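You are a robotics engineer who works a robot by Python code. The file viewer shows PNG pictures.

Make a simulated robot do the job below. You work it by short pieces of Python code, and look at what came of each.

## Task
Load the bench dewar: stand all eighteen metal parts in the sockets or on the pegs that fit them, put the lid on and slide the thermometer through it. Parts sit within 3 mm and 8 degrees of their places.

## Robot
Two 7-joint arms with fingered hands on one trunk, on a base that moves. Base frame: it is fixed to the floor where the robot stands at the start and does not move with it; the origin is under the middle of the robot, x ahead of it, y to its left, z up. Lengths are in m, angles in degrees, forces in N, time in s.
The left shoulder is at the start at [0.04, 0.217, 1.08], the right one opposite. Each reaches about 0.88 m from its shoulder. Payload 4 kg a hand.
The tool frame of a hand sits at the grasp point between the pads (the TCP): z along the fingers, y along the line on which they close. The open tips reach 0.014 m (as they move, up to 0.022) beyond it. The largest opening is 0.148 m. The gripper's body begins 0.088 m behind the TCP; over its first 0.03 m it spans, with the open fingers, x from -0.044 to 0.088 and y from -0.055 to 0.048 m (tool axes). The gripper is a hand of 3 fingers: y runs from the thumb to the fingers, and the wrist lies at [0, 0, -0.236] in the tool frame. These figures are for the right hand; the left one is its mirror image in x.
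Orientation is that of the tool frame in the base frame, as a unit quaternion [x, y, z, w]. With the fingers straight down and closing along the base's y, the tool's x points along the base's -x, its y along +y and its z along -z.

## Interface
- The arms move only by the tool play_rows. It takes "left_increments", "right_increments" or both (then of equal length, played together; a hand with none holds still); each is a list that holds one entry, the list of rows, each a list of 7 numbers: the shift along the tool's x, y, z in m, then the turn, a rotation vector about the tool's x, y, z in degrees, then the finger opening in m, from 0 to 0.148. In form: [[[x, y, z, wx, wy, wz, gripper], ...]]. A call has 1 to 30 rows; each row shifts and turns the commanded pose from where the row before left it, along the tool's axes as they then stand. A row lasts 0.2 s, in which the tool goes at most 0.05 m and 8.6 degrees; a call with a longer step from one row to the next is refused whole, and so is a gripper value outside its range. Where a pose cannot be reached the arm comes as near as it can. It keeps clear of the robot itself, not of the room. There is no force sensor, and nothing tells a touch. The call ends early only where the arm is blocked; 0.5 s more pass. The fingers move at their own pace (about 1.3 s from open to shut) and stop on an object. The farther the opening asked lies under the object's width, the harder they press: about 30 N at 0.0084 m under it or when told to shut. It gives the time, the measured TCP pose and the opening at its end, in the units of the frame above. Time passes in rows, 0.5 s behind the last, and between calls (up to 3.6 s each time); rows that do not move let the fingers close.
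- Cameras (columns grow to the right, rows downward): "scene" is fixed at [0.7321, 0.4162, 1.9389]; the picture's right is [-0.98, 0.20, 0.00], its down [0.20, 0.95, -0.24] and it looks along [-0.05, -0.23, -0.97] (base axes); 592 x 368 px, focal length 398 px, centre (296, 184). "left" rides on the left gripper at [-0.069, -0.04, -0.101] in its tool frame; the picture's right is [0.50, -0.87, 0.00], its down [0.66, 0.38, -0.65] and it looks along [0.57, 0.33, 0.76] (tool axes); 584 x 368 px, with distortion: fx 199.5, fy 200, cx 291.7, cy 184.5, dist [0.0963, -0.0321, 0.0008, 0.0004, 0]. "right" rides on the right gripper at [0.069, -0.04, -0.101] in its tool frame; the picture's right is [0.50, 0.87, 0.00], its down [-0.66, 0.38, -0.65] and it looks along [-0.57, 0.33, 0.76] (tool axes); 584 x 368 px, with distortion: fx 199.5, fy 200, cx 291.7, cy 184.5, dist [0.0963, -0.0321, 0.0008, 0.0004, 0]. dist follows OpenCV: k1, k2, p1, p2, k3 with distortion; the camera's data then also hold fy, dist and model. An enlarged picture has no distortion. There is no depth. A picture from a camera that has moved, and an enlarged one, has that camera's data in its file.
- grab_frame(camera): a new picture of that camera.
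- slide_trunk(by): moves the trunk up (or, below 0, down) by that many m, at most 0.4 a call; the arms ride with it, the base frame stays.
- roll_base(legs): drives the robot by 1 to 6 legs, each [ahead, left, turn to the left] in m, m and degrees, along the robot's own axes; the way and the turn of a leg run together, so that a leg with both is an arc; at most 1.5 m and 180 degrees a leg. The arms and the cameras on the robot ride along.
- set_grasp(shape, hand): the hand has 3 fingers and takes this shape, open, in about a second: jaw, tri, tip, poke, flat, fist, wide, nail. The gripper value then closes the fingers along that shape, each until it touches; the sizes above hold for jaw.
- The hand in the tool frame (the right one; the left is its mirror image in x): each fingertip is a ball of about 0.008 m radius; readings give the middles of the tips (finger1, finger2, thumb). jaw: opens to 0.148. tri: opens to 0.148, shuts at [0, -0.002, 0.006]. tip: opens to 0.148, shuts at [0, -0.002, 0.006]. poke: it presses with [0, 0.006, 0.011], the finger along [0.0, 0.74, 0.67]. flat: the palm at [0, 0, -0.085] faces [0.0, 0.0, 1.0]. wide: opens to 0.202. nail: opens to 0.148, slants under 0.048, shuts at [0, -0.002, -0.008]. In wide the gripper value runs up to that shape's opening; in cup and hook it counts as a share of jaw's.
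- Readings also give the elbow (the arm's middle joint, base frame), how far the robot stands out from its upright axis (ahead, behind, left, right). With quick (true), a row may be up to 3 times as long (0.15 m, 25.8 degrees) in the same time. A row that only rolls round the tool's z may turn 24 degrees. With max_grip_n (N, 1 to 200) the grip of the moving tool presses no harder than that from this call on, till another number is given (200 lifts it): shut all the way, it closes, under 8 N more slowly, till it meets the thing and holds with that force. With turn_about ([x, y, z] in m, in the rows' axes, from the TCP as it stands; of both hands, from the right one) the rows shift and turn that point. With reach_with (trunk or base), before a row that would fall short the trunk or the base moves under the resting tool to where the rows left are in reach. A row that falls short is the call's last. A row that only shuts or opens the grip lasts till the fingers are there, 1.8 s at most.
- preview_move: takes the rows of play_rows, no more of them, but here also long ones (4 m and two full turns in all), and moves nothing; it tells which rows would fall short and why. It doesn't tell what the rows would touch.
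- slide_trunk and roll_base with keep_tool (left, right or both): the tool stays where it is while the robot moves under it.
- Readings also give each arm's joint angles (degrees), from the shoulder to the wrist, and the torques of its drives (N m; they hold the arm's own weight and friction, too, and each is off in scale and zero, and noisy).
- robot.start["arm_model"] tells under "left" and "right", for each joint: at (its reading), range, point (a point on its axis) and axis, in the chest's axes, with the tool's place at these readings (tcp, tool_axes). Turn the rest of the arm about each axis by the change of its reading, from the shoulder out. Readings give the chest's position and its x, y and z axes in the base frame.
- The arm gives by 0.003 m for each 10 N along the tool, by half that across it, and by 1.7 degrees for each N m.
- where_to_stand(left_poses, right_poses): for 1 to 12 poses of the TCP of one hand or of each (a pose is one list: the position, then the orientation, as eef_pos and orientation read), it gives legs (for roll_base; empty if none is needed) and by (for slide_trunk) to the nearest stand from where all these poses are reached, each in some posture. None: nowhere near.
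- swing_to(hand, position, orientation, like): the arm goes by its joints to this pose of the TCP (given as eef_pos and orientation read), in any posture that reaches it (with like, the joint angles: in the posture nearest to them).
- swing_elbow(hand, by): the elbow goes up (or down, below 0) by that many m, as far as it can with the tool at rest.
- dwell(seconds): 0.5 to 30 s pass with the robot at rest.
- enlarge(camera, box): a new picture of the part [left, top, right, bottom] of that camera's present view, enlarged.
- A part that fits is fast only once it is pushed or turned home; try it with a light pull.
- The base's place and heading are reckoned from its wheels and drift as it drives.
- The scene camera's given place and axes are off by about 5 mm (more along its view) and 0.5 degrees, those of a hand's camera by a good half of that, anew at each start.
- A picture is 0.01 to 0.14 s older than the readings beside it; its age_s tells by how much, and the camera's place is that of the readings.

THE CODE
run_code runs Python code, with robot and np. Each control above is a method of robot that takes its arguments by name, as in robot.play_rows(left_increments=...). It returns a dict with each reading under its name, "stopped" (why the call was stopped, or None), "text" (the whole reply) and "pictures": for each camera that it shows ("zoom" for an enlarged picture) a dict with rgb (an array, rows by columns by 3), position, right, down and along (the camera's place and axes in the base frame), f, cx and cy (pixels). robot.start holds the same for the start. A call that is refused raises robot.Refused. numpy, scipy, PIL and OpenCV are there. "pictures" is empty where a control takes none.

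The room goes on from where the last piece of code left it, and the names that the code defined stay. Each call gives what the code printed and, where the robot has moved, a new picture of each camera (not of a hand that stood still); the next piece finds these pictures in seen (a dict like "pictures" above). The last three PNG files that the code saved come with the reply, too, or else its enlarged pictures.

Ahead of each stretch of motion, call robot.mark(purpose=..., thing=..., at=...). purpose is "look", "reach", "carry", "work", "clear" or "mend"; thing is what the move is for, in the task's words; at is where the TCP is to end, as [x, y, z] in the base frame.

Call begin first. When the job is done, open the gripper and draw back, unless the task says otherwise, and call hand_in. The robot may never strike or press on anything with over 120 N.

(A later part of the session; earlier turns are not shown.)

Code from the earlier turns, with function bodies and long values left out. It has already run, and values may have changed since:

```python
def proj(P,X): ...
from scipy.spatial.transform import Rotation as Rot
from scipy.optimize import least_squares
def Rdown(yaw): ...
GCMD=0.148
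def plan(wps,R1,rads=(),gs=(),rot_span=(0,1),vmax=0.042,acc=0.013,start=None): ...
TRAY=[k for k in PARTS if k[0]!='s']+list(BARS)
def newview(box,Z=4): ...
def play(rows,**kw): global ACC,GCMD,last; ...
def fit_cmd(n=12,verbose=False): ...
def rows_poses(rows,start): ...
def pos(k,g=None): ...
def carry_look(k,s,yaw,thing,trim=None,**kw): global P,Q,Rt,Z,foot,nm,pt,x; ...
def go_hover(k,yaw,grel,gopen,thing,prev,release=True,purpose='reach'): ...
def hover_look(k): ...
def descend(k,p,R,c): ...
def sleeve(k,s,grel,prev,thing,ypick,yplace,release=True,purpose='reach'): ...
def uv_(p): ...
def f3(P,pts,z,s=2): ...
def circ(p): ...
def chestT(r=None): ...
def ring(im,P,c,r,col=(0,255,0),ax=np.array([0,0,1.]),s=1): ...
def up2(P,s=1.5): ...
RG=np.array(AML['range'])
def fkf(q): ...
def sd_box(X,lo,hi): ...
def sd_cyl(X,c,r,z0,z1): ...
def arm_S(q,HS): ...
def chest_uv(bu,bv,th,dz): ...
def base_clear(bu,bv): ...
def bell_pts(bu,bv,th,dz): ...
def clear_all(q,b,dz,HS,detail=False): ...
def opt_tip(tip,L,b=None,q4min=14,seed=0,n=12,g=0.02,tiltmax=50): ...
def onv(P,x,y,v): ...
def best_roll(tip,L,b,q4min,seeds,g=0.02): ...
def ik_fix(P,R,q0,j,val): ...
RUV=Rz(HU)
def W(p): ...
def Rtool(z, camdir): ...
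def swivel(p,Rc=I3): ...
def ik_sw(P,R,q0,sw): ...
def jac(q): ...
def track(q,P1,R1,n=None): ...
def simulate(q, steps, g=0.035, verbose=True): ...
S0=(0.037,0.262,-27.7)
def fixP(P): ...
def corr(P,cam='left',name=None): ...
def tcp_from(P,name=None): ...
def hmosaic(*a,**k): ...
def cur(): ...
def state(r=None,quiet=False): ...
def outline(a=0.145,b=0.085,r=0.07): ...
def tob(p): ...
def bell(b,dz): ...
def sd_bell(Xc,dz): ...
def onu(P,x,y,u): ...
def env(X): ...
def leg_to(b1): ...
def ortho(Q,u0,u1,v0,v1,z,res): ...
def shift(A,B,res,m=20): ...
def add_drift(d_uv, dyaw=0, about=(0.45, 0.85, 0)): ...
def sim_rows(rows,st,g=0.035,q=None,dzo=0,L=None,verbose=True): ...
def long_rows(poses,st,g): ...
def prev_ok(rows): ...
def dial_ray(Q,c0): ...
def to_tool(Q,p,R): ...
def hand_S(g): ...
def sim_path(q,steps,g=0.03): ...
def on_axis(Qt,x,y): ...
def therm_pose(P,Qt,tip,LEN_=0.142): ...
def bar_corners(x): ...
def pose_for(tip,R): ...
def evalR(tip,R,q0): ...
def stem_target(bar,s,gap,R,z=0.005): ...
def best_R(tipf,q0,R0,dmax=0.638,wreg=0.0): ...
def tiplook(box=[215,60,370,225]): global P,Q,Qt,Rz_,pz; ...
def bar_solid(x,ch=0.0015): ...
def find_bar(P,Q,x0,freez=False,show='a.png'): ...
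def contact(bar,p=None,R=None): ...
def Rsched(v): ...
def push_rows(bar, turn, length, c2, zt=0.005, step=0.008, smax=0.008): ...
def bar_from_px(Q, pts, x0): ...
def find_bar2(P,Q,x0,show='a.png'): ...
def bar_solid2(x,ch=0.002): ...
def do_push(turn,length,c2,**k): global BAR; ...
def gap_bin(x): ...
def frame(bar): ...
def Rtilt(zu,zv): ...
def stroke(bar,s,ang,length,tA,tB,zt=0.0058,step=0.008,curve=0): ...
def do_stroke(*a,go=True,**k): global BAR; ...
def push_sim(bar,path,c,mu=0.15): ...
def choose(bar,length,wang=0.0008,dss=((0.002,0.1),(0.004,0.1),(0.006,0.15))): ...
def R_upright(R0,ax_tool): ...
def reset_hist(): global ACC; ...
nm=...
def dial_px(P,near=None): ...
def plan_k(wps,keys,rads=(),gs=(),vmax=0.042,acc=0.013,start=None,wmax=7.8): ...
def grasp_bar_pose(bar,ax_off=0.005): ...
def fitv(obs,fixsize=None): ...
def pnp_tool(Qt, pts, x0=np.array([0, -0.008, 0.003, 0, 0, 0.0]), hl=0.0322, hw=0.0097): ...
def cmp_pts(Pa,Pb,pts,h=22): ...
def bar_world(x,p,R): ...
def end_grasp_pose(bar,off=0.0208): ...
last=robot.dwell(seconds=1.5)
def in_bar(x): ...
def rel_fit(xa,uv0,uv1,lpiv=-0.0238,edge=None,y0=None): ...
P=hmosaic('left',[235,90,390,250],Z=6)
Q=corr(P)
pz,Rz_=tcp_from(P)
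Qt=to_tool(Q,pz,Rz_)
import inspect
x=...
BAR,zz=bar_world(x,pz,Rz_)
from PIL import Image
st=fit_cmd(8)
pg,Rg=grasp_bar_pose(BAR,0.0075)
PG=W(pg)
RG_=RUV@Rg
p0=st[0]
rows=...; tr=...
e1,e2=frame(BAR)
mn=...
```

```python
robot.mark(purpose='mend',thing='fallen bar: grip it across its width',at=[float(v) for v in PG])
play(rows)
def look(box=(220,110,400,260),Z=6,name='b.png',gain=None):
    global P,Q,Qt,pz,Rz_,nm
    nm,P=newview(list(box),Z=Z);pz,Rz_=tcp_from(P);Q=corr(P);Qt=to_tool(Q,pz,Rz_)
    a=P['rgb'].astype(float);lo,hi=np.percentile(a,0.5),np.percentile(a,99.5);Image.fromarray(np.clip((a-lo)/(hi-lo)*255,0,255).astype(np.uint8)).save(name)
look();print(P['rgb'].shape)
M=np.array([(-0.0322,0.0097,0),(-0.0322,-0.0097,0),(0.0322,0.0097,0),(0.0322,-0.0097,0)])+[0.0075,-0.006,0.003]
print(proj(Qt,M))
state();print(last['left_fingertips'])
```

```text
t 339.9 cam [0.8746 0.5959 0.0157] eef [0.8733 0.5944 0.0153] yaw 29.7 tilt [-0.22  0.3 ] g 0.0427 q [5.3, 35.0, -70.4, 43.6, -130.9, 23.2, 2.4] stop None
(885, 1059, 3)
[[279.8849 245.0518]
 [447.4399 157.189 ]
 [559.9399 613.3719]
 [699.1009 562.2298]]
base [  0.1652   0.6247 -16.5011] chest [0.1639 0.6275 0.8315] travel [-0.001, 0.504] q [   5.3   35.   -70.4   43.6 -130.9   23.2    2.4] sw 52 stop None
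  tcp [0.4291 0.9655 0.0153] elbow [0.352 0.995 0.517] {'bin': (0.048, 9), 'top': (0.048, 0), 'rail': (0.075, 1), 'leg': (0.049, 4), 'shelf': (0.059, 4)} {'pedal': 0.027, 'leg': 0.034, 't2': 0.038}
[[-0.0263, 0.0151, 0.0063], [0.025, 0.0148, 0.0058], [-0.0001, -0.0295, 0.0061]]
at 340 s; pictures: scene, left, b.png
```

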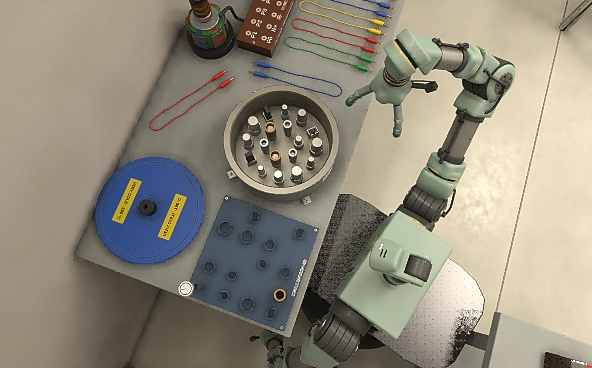

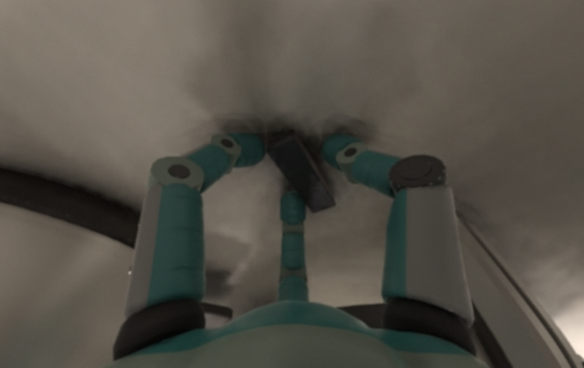

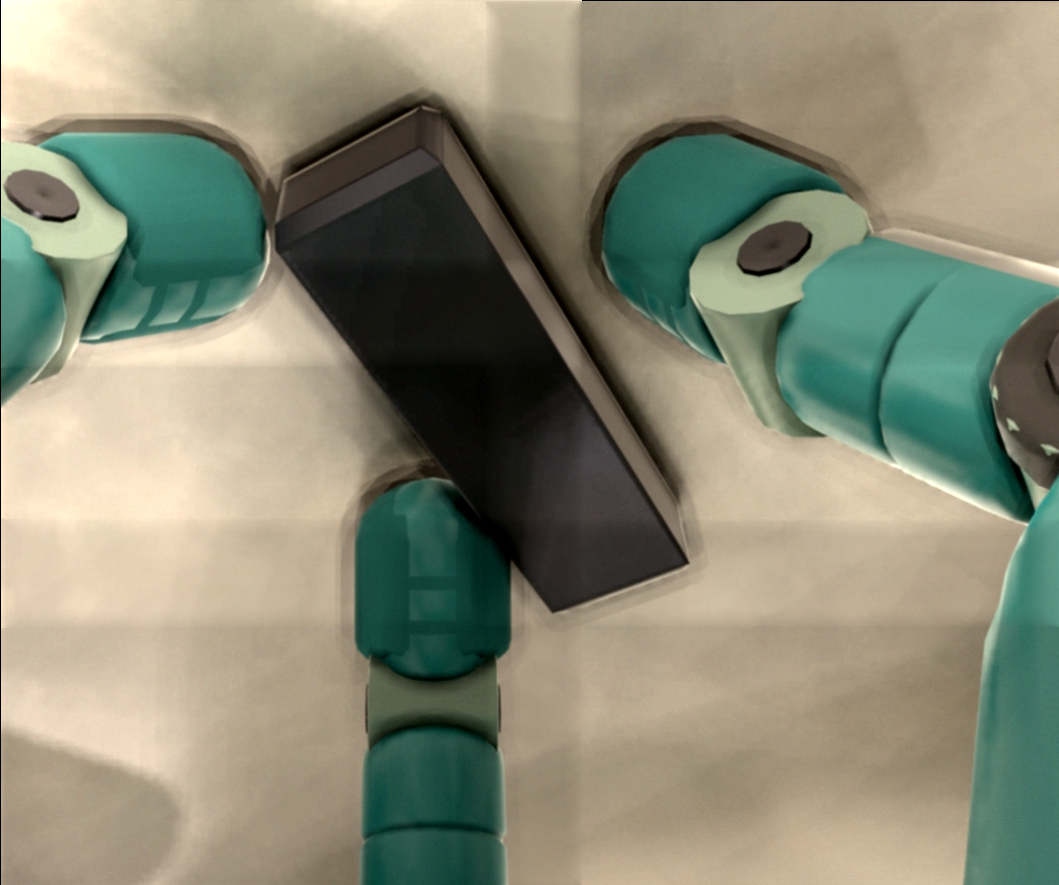

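```python
x=pnp_tool(Qt,[(279,250),(442,166),(554,612),(689,563),((437,108),(-0.0322,-0.0097,0.0116))],x0=np.array([0.0075,-0.006,0.003,0,0,0]));in_bar(x)
play([[0,0,0.0015,0,0,0,0.038],[0,0,0.002,0,0,0,0.033],[0,0,0.002,0,0,0,0.028],[0,0,0,0,0,0,0.020]],max_grip_n=22)
print(last['left_fingertips'],last['left_torques'] if 'left_torques' in last else [k for k in last if 'torq' in k])
look()
```

```text
top face centre mm [ 8.4 -4.8  4.3] rot deg [-0.5 -0.3  0.2] rms 1.9
axis in tool [1.    0.003 0.005] pitch 0.3 roll -0.5
tips in bar axes (mm; z from top face) [[-34.6, 20.0, 2.3], [16.7, 19.5, 1.6], [-8.5, -24.7, 1.6]]
lowest z -0.0004848252865032321
t 341.5 cam [0.8735 0.5937 0.0141] eef [0.874  0.5937 0.0126] yaw 29.7 tilt [ 0.02 -0.34] g 0.0311 q [5.4, 34.2, -70.6, 41.4, -127.1, 21.4, -0.7] stop None
[[-0.0062, 0.0091, 0.0001], [0.0058, 0.0083, -0.0003], [0.0004, -0.0211, 0.0041]] ['left_joint torques', 'right_joint torques']
at 341 s; pictures: scene, left, b.png
```

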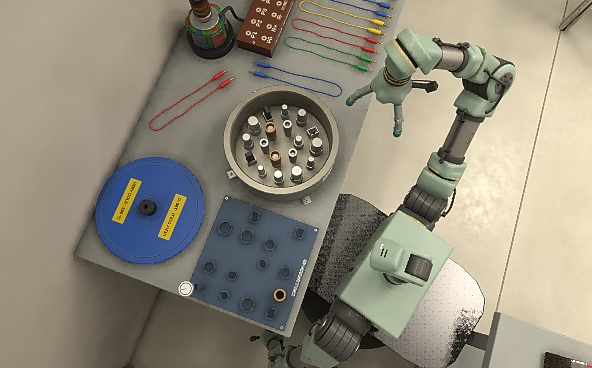

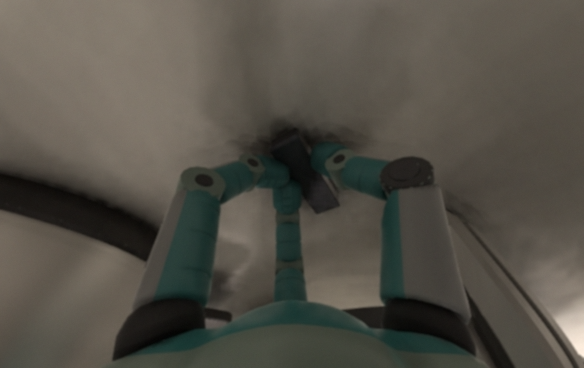

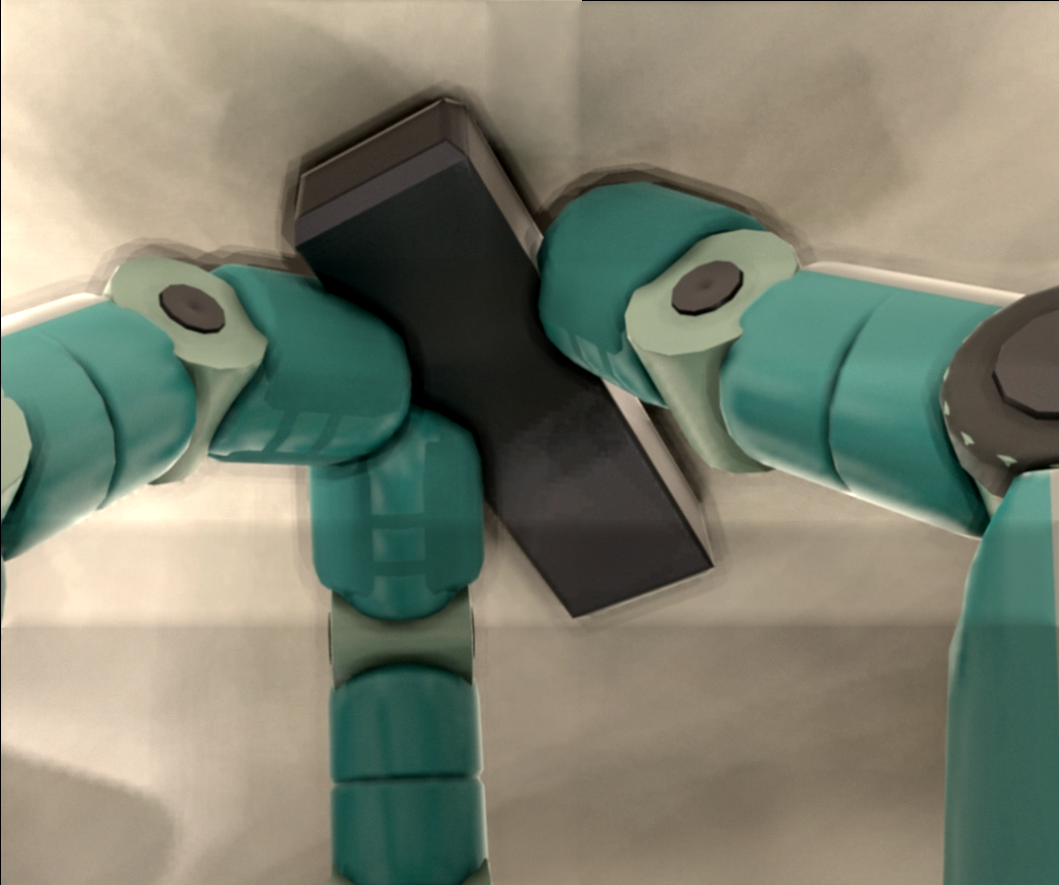

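```python
x=pnp_tool(Qt,[(297,247),(468,158),(575,617),(713,566),((462,102),(-0.0322,-0.0097,0.0116))],x0=np.array([0.0075,-0.006,0.003,0,0,0]));in_bar(x)
print(last['left_joint torques'],last['text'])
```

```text
top face centre mm [ 7.8 -7.9  1.6] rot deg [-0.8 -0.4  0.2] rms 1.1
axis in tool [1.    0.004 0.007] pitch 0.4 roll -0.8
tips in bar axes (mm; z from top face) [[-13.9, 17.0, -1.2], [-1.9, 16.2, -1.7], [-7.4, -13.2, 2.3]]
lowest z 0.000679000664394469
[3.98, 10.84, 1.64, -2.46, -0.38, -0.43, -0.01] clock: 341.5
left_eef_pos: [0.8682, 0.5892, 0.0126]
left_orientation: [-0.257, 0.967, -0.002, 0.0]
left_grip_width: 0.0311
left_shape: jaw
left_fingertips: [[-0.0062, 0.0091, 0.0001], [0.0058, 0.0083, -0.0003], [0.0004, -0.0211, 0.0041]]
left_joint angles: [5.4, 34.2, -70.6, 41.4, -127.1, 21.4, -0.7]
left_joint torques: [3.98, 10.84, 1.64, -2.46, -0.38, -0.43, -0.01]
left_elbow: [0.8117, 0.6518, 0.5181]
right_eef_pos: [0.416, 0.0145, 0.9855]
right_orientation: [0.41, 0.912, 0.001, -0.001]
right_grip_width: 0.1479
right_shape: jaw
right_fingertips: [[0.071, 0.041, 0.0071], [-0.071, 0.0409, 0.0056], [-0.0005, -0.0826, 0.0061]]
right_joint angles: [165.8, 50.4, -117.9, 97.6, -111.2, 161.2, 66.4]
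right_joint torques: [7.47, -7.72, 4.28, -3.48, 0.1, 0.05, 0.05]
right_elbow: [0.1824, 0.0365, 1.0751]
left joints allow a turn about the tool's z of: [260.0, -220.0]
trunk travel left (down, up): [-0.001, 0.504]
robot x, y, heading: [0.4636, 0.4393, -48.3]
stands out: [0.372, 0.276, 0.485, 0.561]
chest position: [0.4625, 0.4415, 0.8311]
chest axes: [[0.6653, -0.7466, -0.0015], [0.7466, 0.6653, 0.0013], [0.0, -0.002, 1.0]]
at 341 s; pictures: none, as the robot has not moved
```

```python
def about(rv_deg,pv,extra=(0,0,0)):
    R=Rot.from_rotvec(np.radians(rv_deg)).as_matrix();pv=np.array(pv);return list(pv-R@pv+np.array(extra))+list(rv_deg)
rows=[[float(v) for v in about([3.5,0,0],[0,-0.021,0.004])]+[0.020]]*2
play(rows,max_grip_n=8)
print(last['left_fingertips'],last['left_joint torques'])
look()
```

```text
t 342.5 cam [0.8736 0.5939 0.0103] eef [0.8732 0.5937 0.0103] yaw 29.7 tilt [ 3.44 -6.24] g 0.0317 q [1.7, 34.0, -66.7, 40.6, -126.1, 11.4, -0.1] stop None
[[-0.0077, 0.0098, -0.0003], [0.0071, 0.0103, -0.0001], [0.0004, -0.0211, 0.0041]] [2.29, 10.01, 0.97, -2.28, -0.09, 0.02, -0.08]
at 343 s; pictures: scene, left, b.png
```

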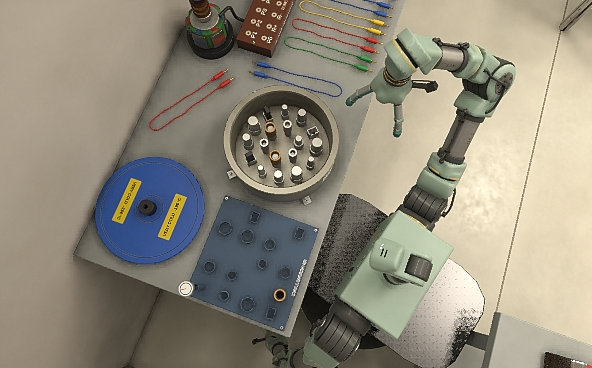

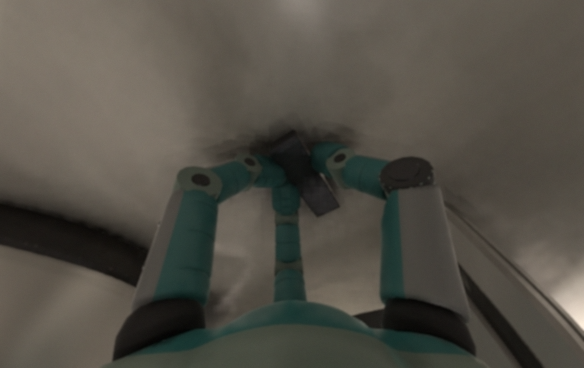

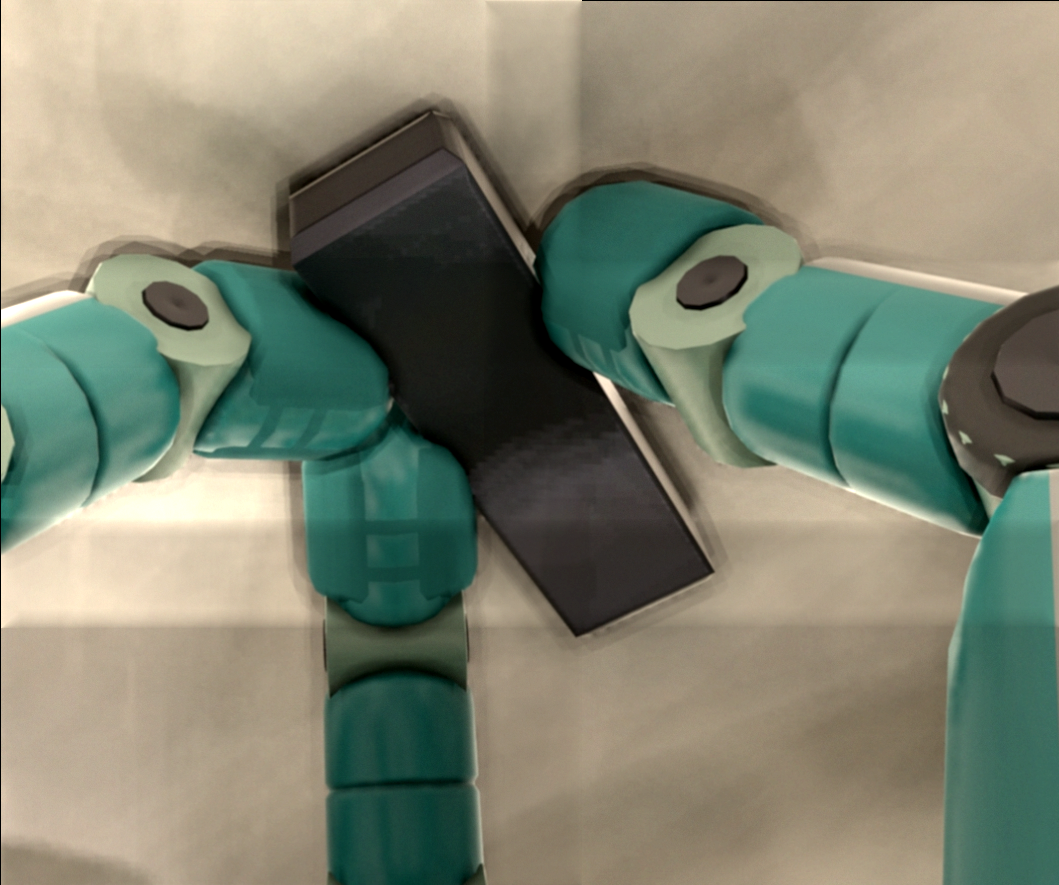

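```python
x=pnp_tool(Qt,[(293,267),(466,166),(577,636),(713,571),((450,114),(-0.0322,-0.0097,0.0116))],x0=np.array([0.0075,-0.006,0.003,0,0,0]));in_bar(x)
```

```text
top face centre mm [ 7.6 -7.8 -0.9] rot deg [-7.1 -1.   0.2] rms 0.9
axis in tool [1.    0.005 0.017] pitch 1.0 roll -7.2
tips in bar axes (mm; z from top face) [[-15.2, 17.5, 3.0], [-0.4, 17.9, 3.0], [-7.2, -13.8, 3.4]]
lowest z 2.5641006073020417e-05
at 343 s; pictures: none, as the robot has not moved
```

```python
up=Rz_.T@np.array([0,0,1.])
rows=[[float(v) for v in up*d]+[0,0,0,0.020] for d in (0.002,0.004,0.006,0.008,0.008,0.005,0.002)]
robot.mark(purpose='mend',thing='fallen bar: lift it off the floor',at=[0.8735,0.594,0.042])
play(rows,max_grip_n=12)
print(last['left_fingertips'],last['left_joint torques'])
look();Pa=P
```

```text
t 344.4 cam [0.8726 0.5959 0.0425] eef [0.8737 0.5952 0.0415] yaw 29.9 tilt [ 3.42 -5.93] g 0.0279 q [-5.1, 39.9, -55.7, 57.6, -150.3, 22.6, 13.1] stop None
[[-0.0066, 0.0096, 0.0004], [0.0074, 0.0108, 0.0004], [-0.0006, -0.0209, 0.0051]] [1.74, 11.96, 1.54, 1.47, -0.16, -0.1, -0.06]
at 344 s; pictures: scene, left, b.png
```

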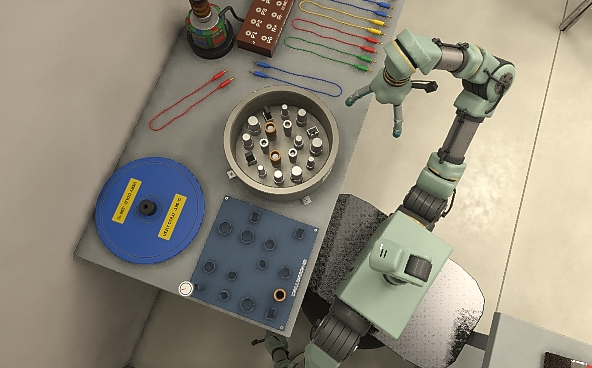

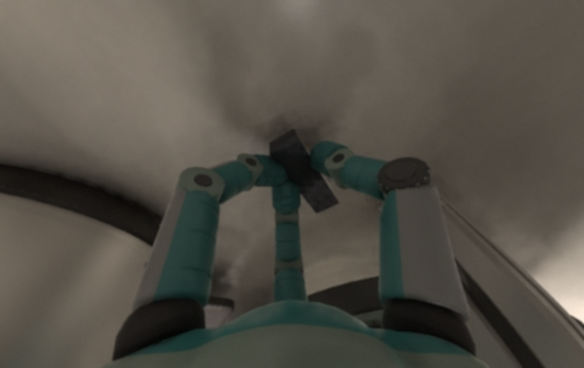

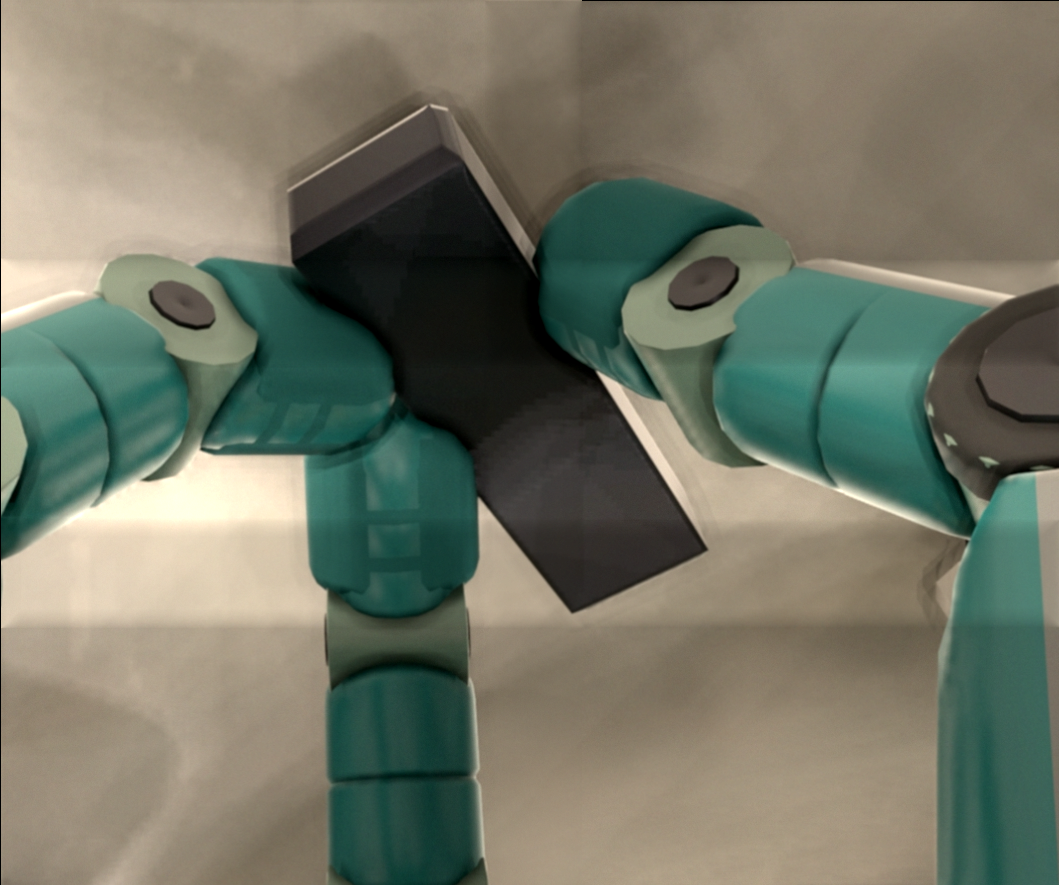

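```python
x=pnp_tool(Qt,[(293,262),(464,162),(573,612),(707,548),((447,108),(-0.0322,-0.0097,0.0116))],x0=np.array([0.0075,-0.006,0.003,0,0,0]));in_bar(x);XB=x.copy()
last=robot.dwell(seconds=2)
look();Pb=P
BP=[(293,262),(440,120),(573,612),(707,548)]
print(cmp_pts(Pa,Pb,BP),last['left_fingertips'],last['left_grip_width'])
state();
```

```text
top face centre mm [ 7.9 -7.5  2.1] rot deg [-6.5 -3.3 -0.1] rms 0.5
axis in tool [0.998 0.002 0.058] pitch 3.3 roll -6.5
tips in bar axes (mm; z from top face) [[-14.6, 17.2, 1.1], [-0.6, 18.4, 0.4], [-8.3, -13.7, 1.9]]
lowest z 0.02769587373262343
[(0.0, -0.1, 1.0), (-0.0, -0.0, 1.0), (0.0, -0.1, 1.0), (-0.0, -0.0, 1.0)] [[-0.0066, 0.0096, 0.0004], [0.0074, 0.0108, 0.0004], [-0.0006, -0.0209, 0.0051]] 0.0279
base [  0.1651   0.6246 -16.5011] chest [0.1629 0.6275 0.832 ] travel [-0.001, 0.504] q [  -5.1   39.9  -55.7   57.6 -150.2   22.5   13. ] sw 55 stop None
  tcp [0.4289 0.9662 0.0414] elbow [0.314 1.031 0.536] {'bin': (0.019, 10), 'tab': (0.067, 9), 'top': (0.049, 0), 'leg': (0.065, 4)} {'pedal': 0.027, 'leg': 0.035, 't2': 0.038}
at 346 s; pictures: scene, b.png
```

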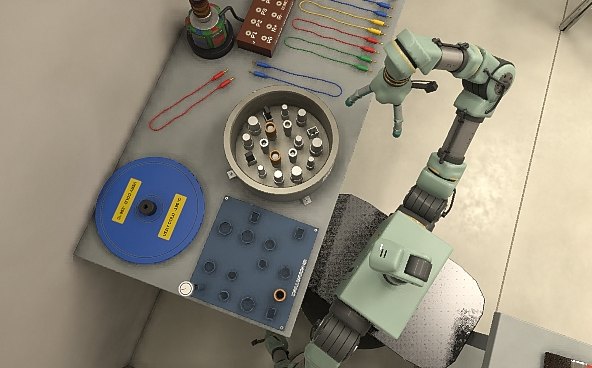

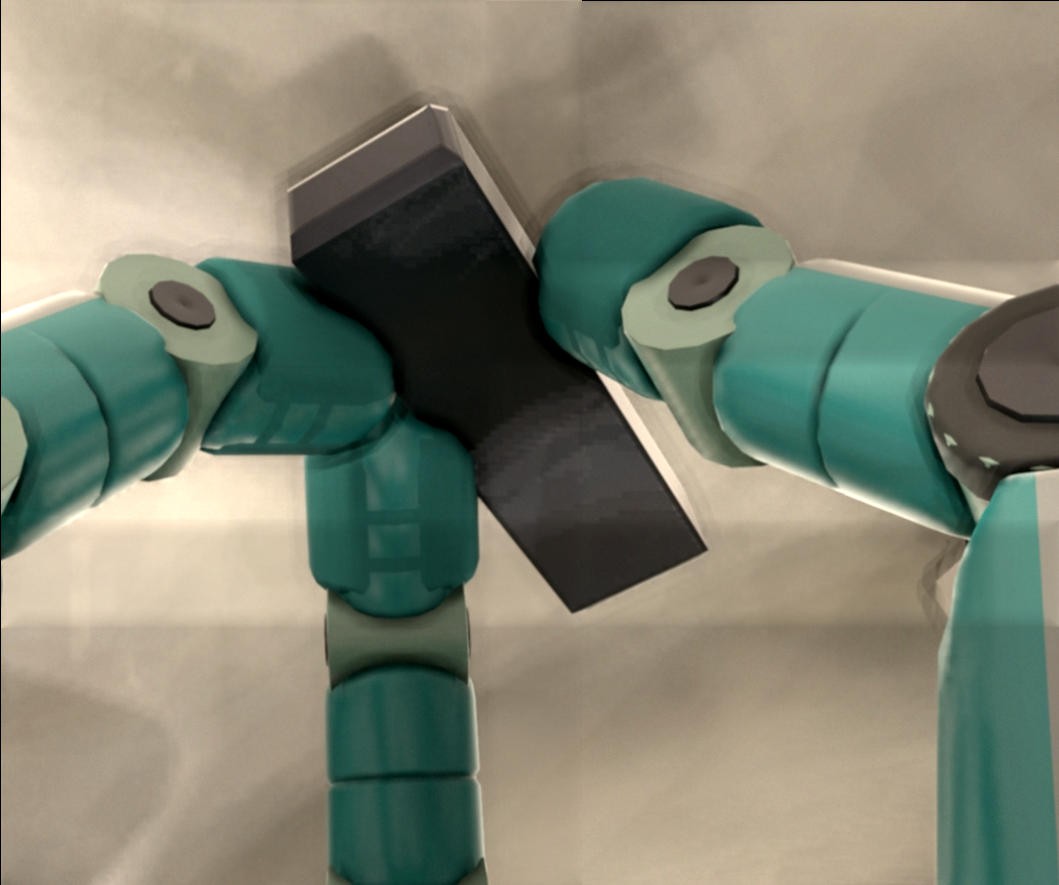

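```python
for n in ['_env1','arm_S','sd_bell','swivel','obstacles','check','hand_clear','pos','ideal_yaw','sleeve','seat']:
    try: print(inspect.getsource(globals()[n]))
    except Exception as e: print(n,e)
print(RG);print(TRAY);print({k:np.round(uv_(pos(k)),4).tolist() for k in ['bA','bB','bC','B2','R3','PB1'] if True})
```

```text
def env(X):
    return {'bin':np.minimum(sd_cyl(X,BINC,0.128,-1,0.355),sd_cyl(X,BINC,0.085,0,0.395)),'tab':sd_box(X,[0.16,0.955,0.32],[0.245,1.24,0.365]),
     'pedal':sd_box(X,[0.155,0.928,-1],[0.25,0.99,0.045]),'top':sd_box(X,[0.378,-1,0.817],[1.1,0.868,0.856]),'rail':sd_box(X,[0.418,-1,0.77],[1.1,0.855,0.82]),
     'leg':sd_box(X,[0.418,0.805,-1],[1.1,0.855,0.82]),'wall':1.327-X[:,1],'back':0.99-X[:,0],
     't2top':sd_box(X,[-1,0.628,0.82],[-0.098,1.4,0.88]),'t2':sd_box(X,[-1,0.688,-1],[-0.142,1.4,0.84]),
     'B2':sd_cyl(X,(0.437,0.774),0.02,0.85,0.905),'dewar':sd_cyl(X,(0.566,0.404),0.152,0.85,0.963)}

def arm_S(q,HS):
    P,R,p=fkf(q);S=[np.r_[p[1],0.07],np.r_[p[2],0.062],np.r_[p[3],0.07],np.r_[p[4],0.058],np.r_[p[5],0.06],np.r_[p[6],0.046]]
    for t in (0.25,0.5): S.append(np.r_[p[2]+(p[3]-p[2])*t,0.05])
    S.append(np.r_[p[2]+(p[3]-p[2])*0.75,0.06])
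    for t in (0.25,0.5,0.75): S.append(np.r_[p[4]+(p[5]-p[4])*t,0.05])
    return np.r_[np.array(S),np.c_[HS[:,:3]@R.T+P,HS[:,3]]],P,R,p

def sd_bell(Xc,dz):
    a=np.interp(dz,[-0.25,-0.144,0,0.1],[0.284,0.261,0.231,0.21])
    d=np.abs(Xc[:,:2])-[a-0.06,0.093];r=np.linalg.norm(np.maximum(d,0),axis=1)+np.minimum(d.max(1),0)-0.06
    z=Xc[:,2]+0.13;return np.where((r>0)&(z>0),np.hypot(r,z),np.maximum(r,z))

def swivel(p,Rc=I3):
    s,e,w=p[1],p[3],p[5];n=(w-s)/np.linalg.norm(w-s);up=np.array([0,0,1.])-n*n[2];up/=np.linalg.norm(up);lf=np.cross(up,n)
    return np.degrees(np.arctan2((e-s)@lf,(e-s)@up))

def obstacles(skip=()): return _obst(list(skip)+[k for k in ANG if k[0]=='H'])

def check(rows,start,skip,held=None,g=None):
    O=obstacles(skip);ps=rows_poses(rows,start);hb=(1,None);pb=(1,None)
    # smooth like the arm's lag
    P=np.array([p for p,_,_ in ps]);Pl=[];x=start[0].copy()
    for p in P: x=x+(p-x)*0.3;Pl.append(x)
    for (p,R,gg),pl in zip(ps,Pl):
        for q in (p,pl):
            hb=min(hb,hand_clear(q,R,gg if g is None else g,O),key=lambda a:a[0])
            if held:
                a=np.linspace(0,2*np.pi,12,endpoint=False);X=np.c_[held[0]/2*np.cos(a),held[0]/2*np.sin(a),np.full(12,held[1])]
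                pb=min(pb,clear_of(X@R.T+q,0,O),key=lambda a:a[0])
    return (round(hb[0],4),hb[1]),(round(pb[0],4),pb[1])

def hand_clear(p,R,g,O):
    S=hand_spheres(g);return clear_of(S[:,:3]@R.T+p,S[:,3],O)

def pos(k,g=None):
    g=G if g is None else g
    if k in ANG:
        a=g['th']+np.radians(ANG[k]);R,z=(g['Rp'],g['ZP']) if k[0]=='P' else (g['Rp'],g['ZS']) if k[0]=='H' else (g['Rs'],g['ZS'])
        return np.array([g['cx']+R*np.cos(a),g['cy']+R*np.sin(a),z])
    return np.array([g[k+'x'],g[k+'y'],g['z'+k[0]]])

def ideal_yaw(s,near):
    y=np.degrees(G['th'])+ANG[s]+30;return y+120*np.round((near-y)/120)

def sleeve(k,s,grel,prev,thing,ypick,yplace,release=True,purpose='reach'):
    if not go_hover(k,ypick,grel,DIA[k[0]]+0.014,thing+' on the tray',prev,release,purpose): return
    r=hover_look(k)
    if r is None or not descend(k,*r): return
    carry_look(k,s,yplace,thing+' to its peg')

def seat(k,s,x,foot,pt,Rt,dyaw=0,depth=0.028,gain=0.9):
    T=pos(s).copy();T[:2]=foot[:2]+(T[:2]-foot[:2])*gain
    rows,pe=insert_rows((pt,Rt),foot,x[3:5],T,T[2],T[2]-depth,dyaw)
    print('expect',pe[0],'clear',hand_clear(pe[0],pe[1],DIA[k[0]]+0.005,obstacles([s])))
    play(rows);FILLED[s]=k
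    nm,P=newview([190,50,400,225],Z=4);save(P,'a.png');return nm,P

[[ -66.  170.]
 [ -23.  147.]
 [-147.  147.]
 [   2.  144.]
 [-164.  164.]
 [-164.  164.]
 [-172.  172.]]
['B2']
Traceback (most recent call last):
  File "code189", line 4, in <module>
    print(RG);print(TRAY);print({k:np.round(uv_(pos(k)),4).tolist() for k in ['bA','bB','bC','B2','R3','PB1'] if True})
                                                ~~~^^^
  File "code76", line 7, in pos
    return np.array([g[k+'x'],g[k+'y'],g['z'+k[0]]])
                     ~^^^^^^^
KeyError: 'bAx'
at 346 s; pictures: none, as the robot has not moved
```

```python
q0,bb,dz=state(quiet=True);print(bb,dz,S0)
print(bell(bb,dz+0.051))
p_,R_c=uv_(cur()[0]),RUV.T@cur()[1]
def simp(q,steps,g=0.025):
    HS=np.r_[hand_S(g),[[0.04,-0.007,0.008,0.012],[-0.022,-0.007,0.008,0.012]]];worst={};log=[]
    for p,R,dzz,b in steps:
        c,Rc=chest_uv(*b,dzz);o=track(q,Rc.T@(np.array(p)-c),Rc.T@R)
        for qq,e in o[::2]+o[-1:]:
            for k,v in clear_all(qq,b,dzz,HS,True).items():
                if v[0]<worst.get(k,(1,))[0]: worst[k]=v+(len(log),)
            S_=arm_S(qq,HS)[0];sb=float((sd_bell(S_[2:,:3],dzz)-S_[2:,3]).min())
            if sb<worst.get('self',(1,))[0]: worst['self']=(round(sb,3),len(log))
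        q=o[-1][0];log.append((np.round(q).astype(int).tolist(),round(swivel(fkf(q)[2])),round(max(e for _,e in o),3)))
    return q,worst,log
d1=dz+0.051
for w1,z1,w2,z2,w3,cd in [((0.50,1.08,0.36),(-0.25,0.15),(0.55,1.16,0.62),(-0.33,0.15),(0.56,1.14,0.96),30),
                          ((0.50,1.06,0.36),(-0.25,0.1),(0.55,1.12,0.62),(-0.25,0.1),(0.54,1.10,0.96),30),
                          ((0.52,1.06,0.36),(-0.1,0.1),(0.58,1.12,0.62),(0,0.1),(0.56,1.10,0.96),30),
                          ((0.50,1.08,0.36),(-0.25,0.15),(0.55,1.16,0.62),(-0.33,0.15),(0.56,1.14,0.96),0),
                          ((0.50,1.08,0.36),(-0.25,0.15),(0.55,1.16,0.62),(-0.33,0.15),(0.56,1.14,0.96),-30)]:
    steps=[(p_+[0,0,0.051],R_c,d1,bb),(w1,Rtool([*z1,-1],30+(cd-30)*0.3),d1,bb),(w2,Rtool([*z2,-1],30+(cd-30)*0.6),d1,bb),(w3,Rtool([0,0,-1],cd),d1,bb)]
    q,w,log=simp(q0,steps);print(w);print(log)
```

```text
(np.float64(0.15878909599703997), np.float64(0.6286935342184383), np.float64(-16.50108717570557)) -0.24749999999999994 (0.037, 0.262, -27.7)
{'rail': 0.018, 't2': 0.034, 'shelf': 0.031}
{'bin': (0.041, 10, 0), 'top': (0.039, 1, 1), 'leg': (0.06, 64, 0), 'self': (0.118, 0)}
[([-4, 40, -57, 56, -148, 22, 12], 54, np.float64(0.0)), ([13, 78, -62, 97, -131, 73, -10], 57, np.float64(0.0)), ([22, 101, -43, 97, -119, 108, -46], 68, np.float64(0.0)), ([18, 131, -15, 79, -100, 130, -79], 72, np.float64(0.0))]
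{'bin': (0.041, 10, 0), 'top': (0.039, 1, 1), 'leg': (0.06, 64, 0), 'self': (0.118, 0)}
[([-4, 40, -57, 56, -148, 22, 12], 54, np.float64(0.0)), ([14, 78, -61, 98, -129, 72, -10], 58, np.float64(0.0)), ([24, 103, -44, 105, -114, 100, -37], 67, np.float64(0.0)), ([22, 134, -16, 90, -93, 125, -69], 71, np.float64(0.0))]
{'bin': (0.041, 10, 0), 'top': (0.041, 1, 1), 'leg': (0.06, 64, 0), 'self': (0.118, 0)}
[([-4, 40, -57, 56, -148, 22, 12], 54, np.float64(0.0)), ([8, 79, -57, 101, -134, 64, -2], 57, np.float64(0.0)), ([18, 110, -46, 110, -105, 72, -24], 58, np.float64(0.0)), ([15, 141, -22, 86, -80, 114, -70], 57, np.float64(0.0))]
{'bin': (0.041, 10, 0), 'top': (0.038, 1, 1), 'leg': (0.06, 64, 0), 'self': (0.118, 0)}
[([-4, 40, -57, 56, -148, 22, 12], 54, np.float64(0.0)), ([16, 78, -65, 97, -130, 72, -18], 56, np.float64(0.0)), ([26, 100, -45, 97, -121, 109, -65], 70, np.float64(0.0)), ([18, 130, -15, 79, -101, 131, -109], 73, np.float64(0.0))]
{'bin': (0.041, 10, 0), 'top': (0.037, 1, 1), 'leg': (0.06, 64, 0), 'self': (0.118, 0)}
[([-4, 40, -57, 56, -148, 22, 12], 54, np.float64(0.0)), ([18, 78, -68, 97, -129, 71, -27], 56, np.float64(0.0)), ([29, 99, -48, 97, -122, 111, -84], 71, np.float64(0.0)), ([19, 130, -14, 79, -102, 132, -139], 74, np.float64(0.0))]
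at 346 s; pictures: none, as the robot has not moved
```

```python
print(bell((0.165,0.6246,-16.5),dz),bell((0.165,0.6246,-16.5),dz+0.051))
RH=np.stack([[0,0,-1],[0,1,0],[1,0,0]],1).astype(float)
RH=Rot.from_rotvec([0,np.radians(3.3),0]).as_matrix()@RH
print(RH)
for w0,w1,z1,w2,z2,w3,z3,cd in [((0.47,0.98,0.11),(0.53,1.05,0.36),(-0.1,0.1),(0.58,1.12,0.62),(0,0.1),(0.56,1.10,0.96),(0,0),30),
                             ((0.49,0.99,0.11),(0.55,1.06,0.36),(-0.1,0.1),(0.58,1.12,0.62),(0,0.1),(0.58,1.10,0.96),(0.4,0.2),30),
                             ((0.49,0.99,0.11),(0.55,1.06,0.36),(0,0.1),(0.62,1.12,0.62),(0.3,0.2),(0.62,1.12,0.98),(0.9,0.4),30)]:
    steps=[(w0,R_c,dz,bb),(w1,Rtool([*z1,-1],30+(cd-30)*0.3),dz,bb),(w2,Rtool([*z2,-1],30+(cd-30)*0.6),dz,bb),(w3,Rtool([*z3,-1],cd),dz,bb)]
    q,w,log=simp(q0,steps);print(w);print(log)
    c,Rc=chest_uv(*S0,0);Pq,Rq,_=fkf(q);print(' rides to',np.round(c+Rc@Pq,3),np.round(Rc@Rq[:,2],2))
    q,w,log=simp(q,[((0.444,0.8325,0.99),RH,0,S0),((0.444,0.8325,0.90),RH,0,S0)]);print(w);print(log);print()
```

```text
{'t2': 0.03, 'shelf': 0.015} {'rail': 0.018, 't2': 0.041, 'shelf': 0.025}
[[-0.0576  0.      0.9983]
 [ 0.      1.      0.    ]
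 [-0.9983  0.     -0.0576]]
{'bin': (0.022, 10, 0), 'tab': (0.073, 9, 0), 'top': (0.042, 1, 1), 'leg': (0.061, 64, 0), 'self': (0.122, 0)}
[([-5, 51, -55, 75, -151, 33, 14], 57, np.float64(0.0)), ([10, 84, -54, 108, -133, 70, -3], 60, np.float64(0.0)), ([20, 115, -42, 110, -102, 79, -30], 60, np.float64(0.0)), ([11, 144, -20, 76, -82, 125, -82], 54, np.float64(0.0))]
 rides to [0.522 0.646 1.207] [ 0. -0. -1.]
{'self': (0.115, 1), 'B2': (0.054, 64, 0)}
[([169, 146, -62, 114, -137, 117, -163], -175, np.float64(0.021)), ([169, 146, -65, 111, -132, 110, -171], -177, np.float64(0.117))]

{'bin': (0.023, 10, 0), 'tab': (0.074, 9, 0), 'top': (0.04, 1, 1), 'leg': (0.061, 64, 0), 'self': (0.122, 0)}
[([-1, 52, -58, 71, -144, 31, 10], 57, np.float64(0.0)), ([16, 83, -58, 104, -130, 71, -7], 62, np.float64(0.0)), ([25, 112, -44, 110, -105, 83, -31], 64, np.float64(0.0)), ([28, 139, -13, 97, -90, 102, -52], 74, np.float64(0.0))]
 rides to [0.542 0.643 1.207] [ 0.39  0.11 -0.91]
{'self': (0.115, 1), 'B2': (0.059, 64, 0)}
[([169, 146, -62, 114, -137, 117, -163], -175, np.float64(0.021)), ([169, 146, -65, 111, -132, 110, -171], -177, np.float64(0.117))]

{'bin': (0.023, 10, 0), 'tab': (0.074, 9, 0), 'top': (0.042, 1, 1), 'leg': (0.061, 64, 0), 'self': (0.122, 0)}
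[([-1, 52, -58, 71, -144, 31, 10], 57, np.float64(0.0)), ([10, 85, -55, 108, -135, 63, 2], 58, np.float64(0.0)), ([21, 117, -46, 118, -114, 60, -8], 57, np.float64(0.0)), ([33, 142, -20, 106, -90, 74, -32], 73, np.float64(0.0))]
 rides to [0.585 0.654 1.227] [ 0.68  0.16 -0.71]
{'self': (0.115, 1), 'B2': (0.061, 64, 0)}
[([169, 146, -62, 114, -137, 117, -163], -175, np.float64(0.021)), ([169, 146, -65, 111, -132, 110, -171], -177, np.float64(0.117))]
at 346 s; pictures: none, as the robot has not moved
```

```python
def ik_all(p,R,b,dzz,n=60,seed=0):
    c,Rc=chest_uv(*b,dzz);Pt=Rc.T@(np.array(p)-c);Rt_=Rc.T@R;rng=np.random.default_rng(seed);out=[]
    for i in range(n):
        q=rng.uniform(RG[:,0]+8,RG[:,1]-8)
        def f(q):
            P_,R_,_=fkf(q);return np.r_[P_-Pt,0.25*Rot.from_matrix(R_@Rt_.T).as_rotvec()]
        s=least_squares(f,q,bounds=(RG[:,0]+5,RG[:,1]-5),max_nfev=60)
        if s.cost<1e-8: out.append(s.x)
    out.sort(key=lambda q:swivel(fkf(q)[2]))
    return out
for q in ik_all((0.444,0.8325,0.90),RH,S0,0):
    S_=arm_S(q,hand_S(0.03))[0];c,Rc=chest_uv(*S0,0)
    print(np.round(q).astype(int),'sw %.0f'%swivel(fkf(q)[2]),'elbow',np.round(c+Rc@fkf(q)[2][3],2),{k:v for k,v in clear_all(q,S0,0,hand_S(0.03),True).items() if v[1]<12},'self %.3f'%(sd_bell(S_[2:,:3],0)-S_[2:,3]).min())
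```

```text
[   1   26  121  108  122 -127   84] sw -165 elbow [0.25 0.6  0.76] {} self 0.094
[   2   27  122  108  123 -130   85] sw -163 elbow [0.26 0.6  0.77] {} self 0.096
[   4   28  123  108  124 -134   87] sw -160 elbow [0.27 0.6  0.77] {} self 0.099
[   6   29  124  108  127 -140   90] sw -156 elbow [0.28 0.6  0.77] {} self 0.102
[   7   29  125  108  127 -141   91] sw -156 elbow [0.28 0.6  0.78] {} self 0.103
[  36  117 -137  108   61  115   57] sw -8 elbow [0.24 0.78 1.19] {} self 0.239
[  36  117 -137  108   61  114   57] sw -7 elbow [0.23 0.78 1.19] {} self 0.238
[  47  123 -138  108   62  100   63] sw 4 elbow [0.19 0.78 1.19] {} self 0.233
[  68  137 -134  108  -81  -68  -66] sw 32 elbow [0.08 0.78 1.16] {} self 0.202
[  69  138 -134  108   61   66   78] sw 34 elbow [0.07 0.78 1.15] {} self 0.199
[  71  139 -133  108  -85  -64  -66] sw 36 elbow [0.07 0.78 1.15] {} self 0.196
[  73  141 -132  108   59   60   81] sw 39 elbow [0.05 0.78 1.14] {} self 0.191
[  74  141 -132  108  -89  -59  -67] sw 40 elbow [0.05 0.77 1.14] {} self 0.189
[  74  141 -132  108   59   59   82] sw 41 elbow [0.05 0.77 1.14] {} self 0.189
[  74  142 -132  108   59   58   82] sw 41 elbow [0.05 0.77 1.13] {} self 0.188
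[  74  142 -132  108  -90  -58  -67] sw 41 elbow [0.05 0.77 1.13] {} self 0.188
[  74  142 -132  108  -90  -58  -67] sw 41 elbow [0.05 0.77 1.13] {} self 0.187
[  74  142 -132  108  -91  -58  -67] sw 42 elbow [0.05 0.77 1.13] {} self 0.187
[  75  142 -132  108  -91  -58  -67] sw 42 elbow [0.05 0.77 1.13] {} self 0.187
[-61  16  76 108 144 -32  24] sw 107 elbow [-0.03  0.69  0.91] {'t2top': (0.004, 2), 't2': (0.062, 2)} self 0.077
[-61  16  77 108 144 -32  24] sw 108 elbow [-0.03  0.69  0.91] {'t2top': (0.004, 2), 't2': (0.062, 2)} self 0.077
[-61  16  77 108 144 -32  24] sw 108 elbow [-0.03  0.69  0.91] {'t2top': (0.004, 2), 't2': (0.062, 2)} self 0.077
[-56  15  80 108 136 -37  34] sw 114 elbow [-0.02  0.67  0.88] {'t2top': (0.008, 2), 't2': (0.06, 2)} self 0.071
[ -54   15   82  108  -68   40 -163] sw 117 elbow [-0.01  0.67  0.87] {'t2top': (0.013, 2), 't2': (0.063, 2)} self 0.068
[ -17   18  109  108 -119   94 -167] sw 169 elbow [0.14 0.61 0.76] {} self 0.073
at 346 s; pictures: none, as the robot has not moved
```

```python
def ride_pose(p,R,b1,dz1,b0,dz0):
    c1,R1_=chest_uv(*b1,dz1);c0,R0_=chest_uv(*b0,dz0);return c0+R0_@R1_.T@(np.array(p)-c1),R0_@R1_.T@R
def slerp(Ra,Rb,t): return Rot.from_rotvec(t*Rot.from_matrix(Rb@Ra.T).as_rotvec()).as_matrix()@Ra
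RU=lambda yaw:RUV.T@Rdown(yaw)
for S1 in [(0.02,0.27,0),(0.0,0.2,0),(0.03,0.22,-10),(0.0,0.25,10)]:
    pC,RC1=ride_pose((0.444,0.8325,1.0),RH,S1,dz,bb,dz);print(S1,np.round(pC,3))
    steps=[((0.49,0.99,0.11),R_c,dz,bb),((0.57,1.05,0.36),slerp(R_c,RC1,0.2),dz,bb),((0.66,1.09,0.62),slerp(R_c,RC1,0.55),dz,bb),((pC[0],max(pC[1],1.08),0.85),slerp(R_c,RC1,0.88),dz,bb),(pC,RC1,dz,bb)]
    q,w,log=simp(q0,steps);print(w);print(log)
    steps=[((0.444,0.8325,0.90),RH,0,S1),((0.41,0.8325,0.96),RH,0,S1),((0.43,0.83,1.0),slerp(RH,RU(28),0.5),0,S1),((0.444,0.825,0.97),RU(28),0,S1),((0.444,0.825,0.92),RU(28),0,S1),((0.444,0.825,1.05),RU(28),0,S1),((0.5,0.338,1.05),RU(-17),0,S1),((0.5,0.338,0.945),RU(-17),0,S1)]
    q,w,log=simp(q,steps);print(w);print(log);print()
```

```text
(0.02, 0.27, 0) [0.725 1.048 1.   ]
{'bin': (0.023, 10, 0), 'tab': (0.074, 9, 0), 'top': (0.049, 0, 0), 'leg': (0.061, 64, 0), 'self': (0.122, 0), 'wall': (0.07, 2, 4)}
[([-1, 52, -58, 71, -144, 31, 10], 57, np.float64(0.0)), ([-52, 77, 4, 115, -163, 48, 12], 59, np.float64(0.001)), ([-65, 58, 64, 128, -146, 57, -45], 97, np.float64(0.0)), ([-64, 66, 89, 118, -117, 45, -79], 113, np.float64(0.0)), ([-61, 77, 106, 111, -110, 57, -93], 129, np.float64(0.0))]
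{'self': (0.169, 2), 't2top': (0.009, 2, 0), 'B2': (-0.005, 64, 4), 'top': (-0.008, 64, 0), 't2': (0.061, 2, 2), 'rail': (0.028, 64, 0), 'leg': (0.028, 64, 0), 'dewar': (-0.012, 64, 7)}
[([-52, 57, 41, 113, -118, -3, -84], 95, np.float64(0.0)), ([-65, 56, 60, 120, -116, 0, -80], 95, np.float64(0.02)), ([-60, 79, 83, 122, -137, 92, -63], 110, np.float64(0.0)), ([-62, 105, 76, 82, -133, 132, -71], 97, np.float64(0.0)), ([-65, 104, 72, 85, -125, 119, -63], 92, np.float64(0.0)), ([-45, 112, 64, 74, -135, 142, -82], 96, np.float64(0.0)), ([-65, 146, 90, 91, -108, 122, -46], 88, np.float64(0.088)), ([-65, 146, 76, 100, -100, 98, -32], 76, np.float64(0.081))]

(0.0, 0.2, 0) [0.764 1.109 1.   ]
{'bin': (0.023, 10, 0), 'tab': (0.074, 9, 0), 'top': (0.049, 0, 0), 'leg': (0.061, 64, 0), 'self': (0.122, 0), 'wall': (0.069, 3, 4)}
[([-1, 52, -58, 71, -144, 31, 10], 57, np.float64(0.0)), ([-52, 77, 4, 115, -163, 48, 12], 59, np.float64(0.001)), ([-65, 58, 64, 128, -146, 57, -45], 97, np.float64(0.0)), ([-63, 71, 86, 107, -109, 41, -87], 112, np.float64(0.0)), ([-58, 81, 102, 95, -99, 55, -111], 129, np.float64(0.0))]
{'self': (0.156, 0), 't2top': (-0.024, 2, 1), 'B2': (-0.005, 64, 4), 'top': (-0.008, 64, 0), 't2': (0.035, 2, 1), 'rail': (0.028, 64, 0), 'leg': (0.028, 64, 0), 'dewar': (-0.027, 64, 7)}
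[([-30, 52, 42, 96, -69, 27, -155], 116, np.float64(0.0)), ([-43, 54, 56, 103, -71, 26, -145], 112, np.float64(0.0)), ([-65, 80, 86, 106, -130, 83, -73], 108, np.float64(0.0)), ([-65, 110, 77, 60, -134, 130, -87], 96, np.float64(0.0)), ([-65, 109, 67, 64, -122, 116, -78], 87, np.float64(0.0)), ([-48, 119, 57, 49, -130, 135, -97], 88, np.float64(0.0)), ([-65, 146, 88, 88, -112, 126, -58], 87, np.float64(0.039)), ([-65, 146, 72, 97, -100, 99, -43], 74, np.float64(0.03))]

(0.03, 0.22, -10) [0.639 1.19  1.   ]
{'bin': (0.023, 10, 0), 'tab': (0.074, 9, 0), 'top': (0.049, 0, 0), 'leg': (0.061, 64, 0), 'self': (0.122, 0), 'wall': (0.05, 4, 4)}
[([-1, 52, -58, 71, -144, 31, 10], 57, np.float64(0.0)), ([-48, 73, 4, 116, -163, 55, 6], 65, np.float64(0.002)), ([-60, 59, 60, 131, -157, 68, -41], 100, np.float64(0.006)), ([-62, 53, 98, 114, -108, 54, -99], 123, np.float64(0.0)), ([-64, 66, 119, 102, -102, 67, -113], 140, np.float64(0.0))]
{'self': (0.115, 0), 't2top': (-0.02, 2, 2), 't2': (0.035, 2, 2), 'B2': (-0.005, 64, 4), 'top': (-0.008, 64, 0), 'rail': (0.028, 64, 0), 'leg': (0.028, 64, 0), 'dewar': (-0.038, 65, 7)}
[([-36, 34, 67, 103, -85, 44, -153], 130, np.float64(0.0)), ([-44, 35, 76, 109, -86, 46, -145], 128, np.float64(0.0)), ([-65, 62, 97, 115, -134, 96, -81], 119, np.float64(0.0)), ([-65, 89, 90, 79, -160, 153, -98], 112, np.float64(0.0)), ([-65, 86, 82, 82, -144, 135, -83], 105, np.float64(0.0)), ([-5, 100, 30, 71, -159, 161, -107], 107, np.float64(0.025)), ([-60, 139, 85, 103, -107, 123, -44], 85, np.float64(0.0)), ([-65, 137, 74, 112, -104, 102, -31], 78, np.float64(0.0))]

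(0.0, 0.25, 10) [0.816 0.952 1.   ]
{'bin': (0.023, 10, 0), 'tab': (0.074, 9, 0), 'top': (0.042, 1, 4), 'leg': (0.061, 64, 0), 'self': (0.122, 0), 'wall': (0.072, 2, 3)}
[([-1, 52, -58, 71, -144, 31, 10], 57, np.float64(0.0)), ([-56, 79, 6, 114, -163, 43, 15], 55, np.float64(0.001)), ([-65, 57, 65, 124, -133, 50, -56], 98, np.float64(0.0)), ([-56, 79, 75, 96, -88, 37, -106], 109, np.float64(0.0)), ([-51, 92, 84, 102, -104, 42, -90], 115, np.float64(0.0))]
{'self': (0.183, 0), 'B2': (-0.005, 64, 4), 't2top': (0.001, 2, 0), 'top': (-0.008, 64, 0), 'rail': (0.028, 64, 0), 'leg': (0.028, 64, 0), 't2': (0.058, 2, 0), 'dewar': (0.008, 64, 7)}
[([-17, 68, 9, 104, -155, -1, -47], 98, np.float64(0.0)), ([-42, 72, 35, 112, -152, 2, -45], 94, np.float64(0.0)), ([-50, 97, 62, 111, -129, 75, -55], 95, np.float64(0.0)), ([-58, 128, 54, 63, -104, 109, -70], 72, np.float64(0.0)), ([-63, 126, 54, 67, -102, 102, -65], 71, np.float64(0.0)), ([-51, 134, 48, 53, -103, 120, -81], 69, np.float64(0.0)), ([-65, 146, 88, 84, -106, 118, -52], 88, np.float64(0.166)), ([-65, 146, 77, 92, -99, 97, -40], 78, np.float64(0.159))]
at 346 s; pictures: none, as the robot has not moved
```

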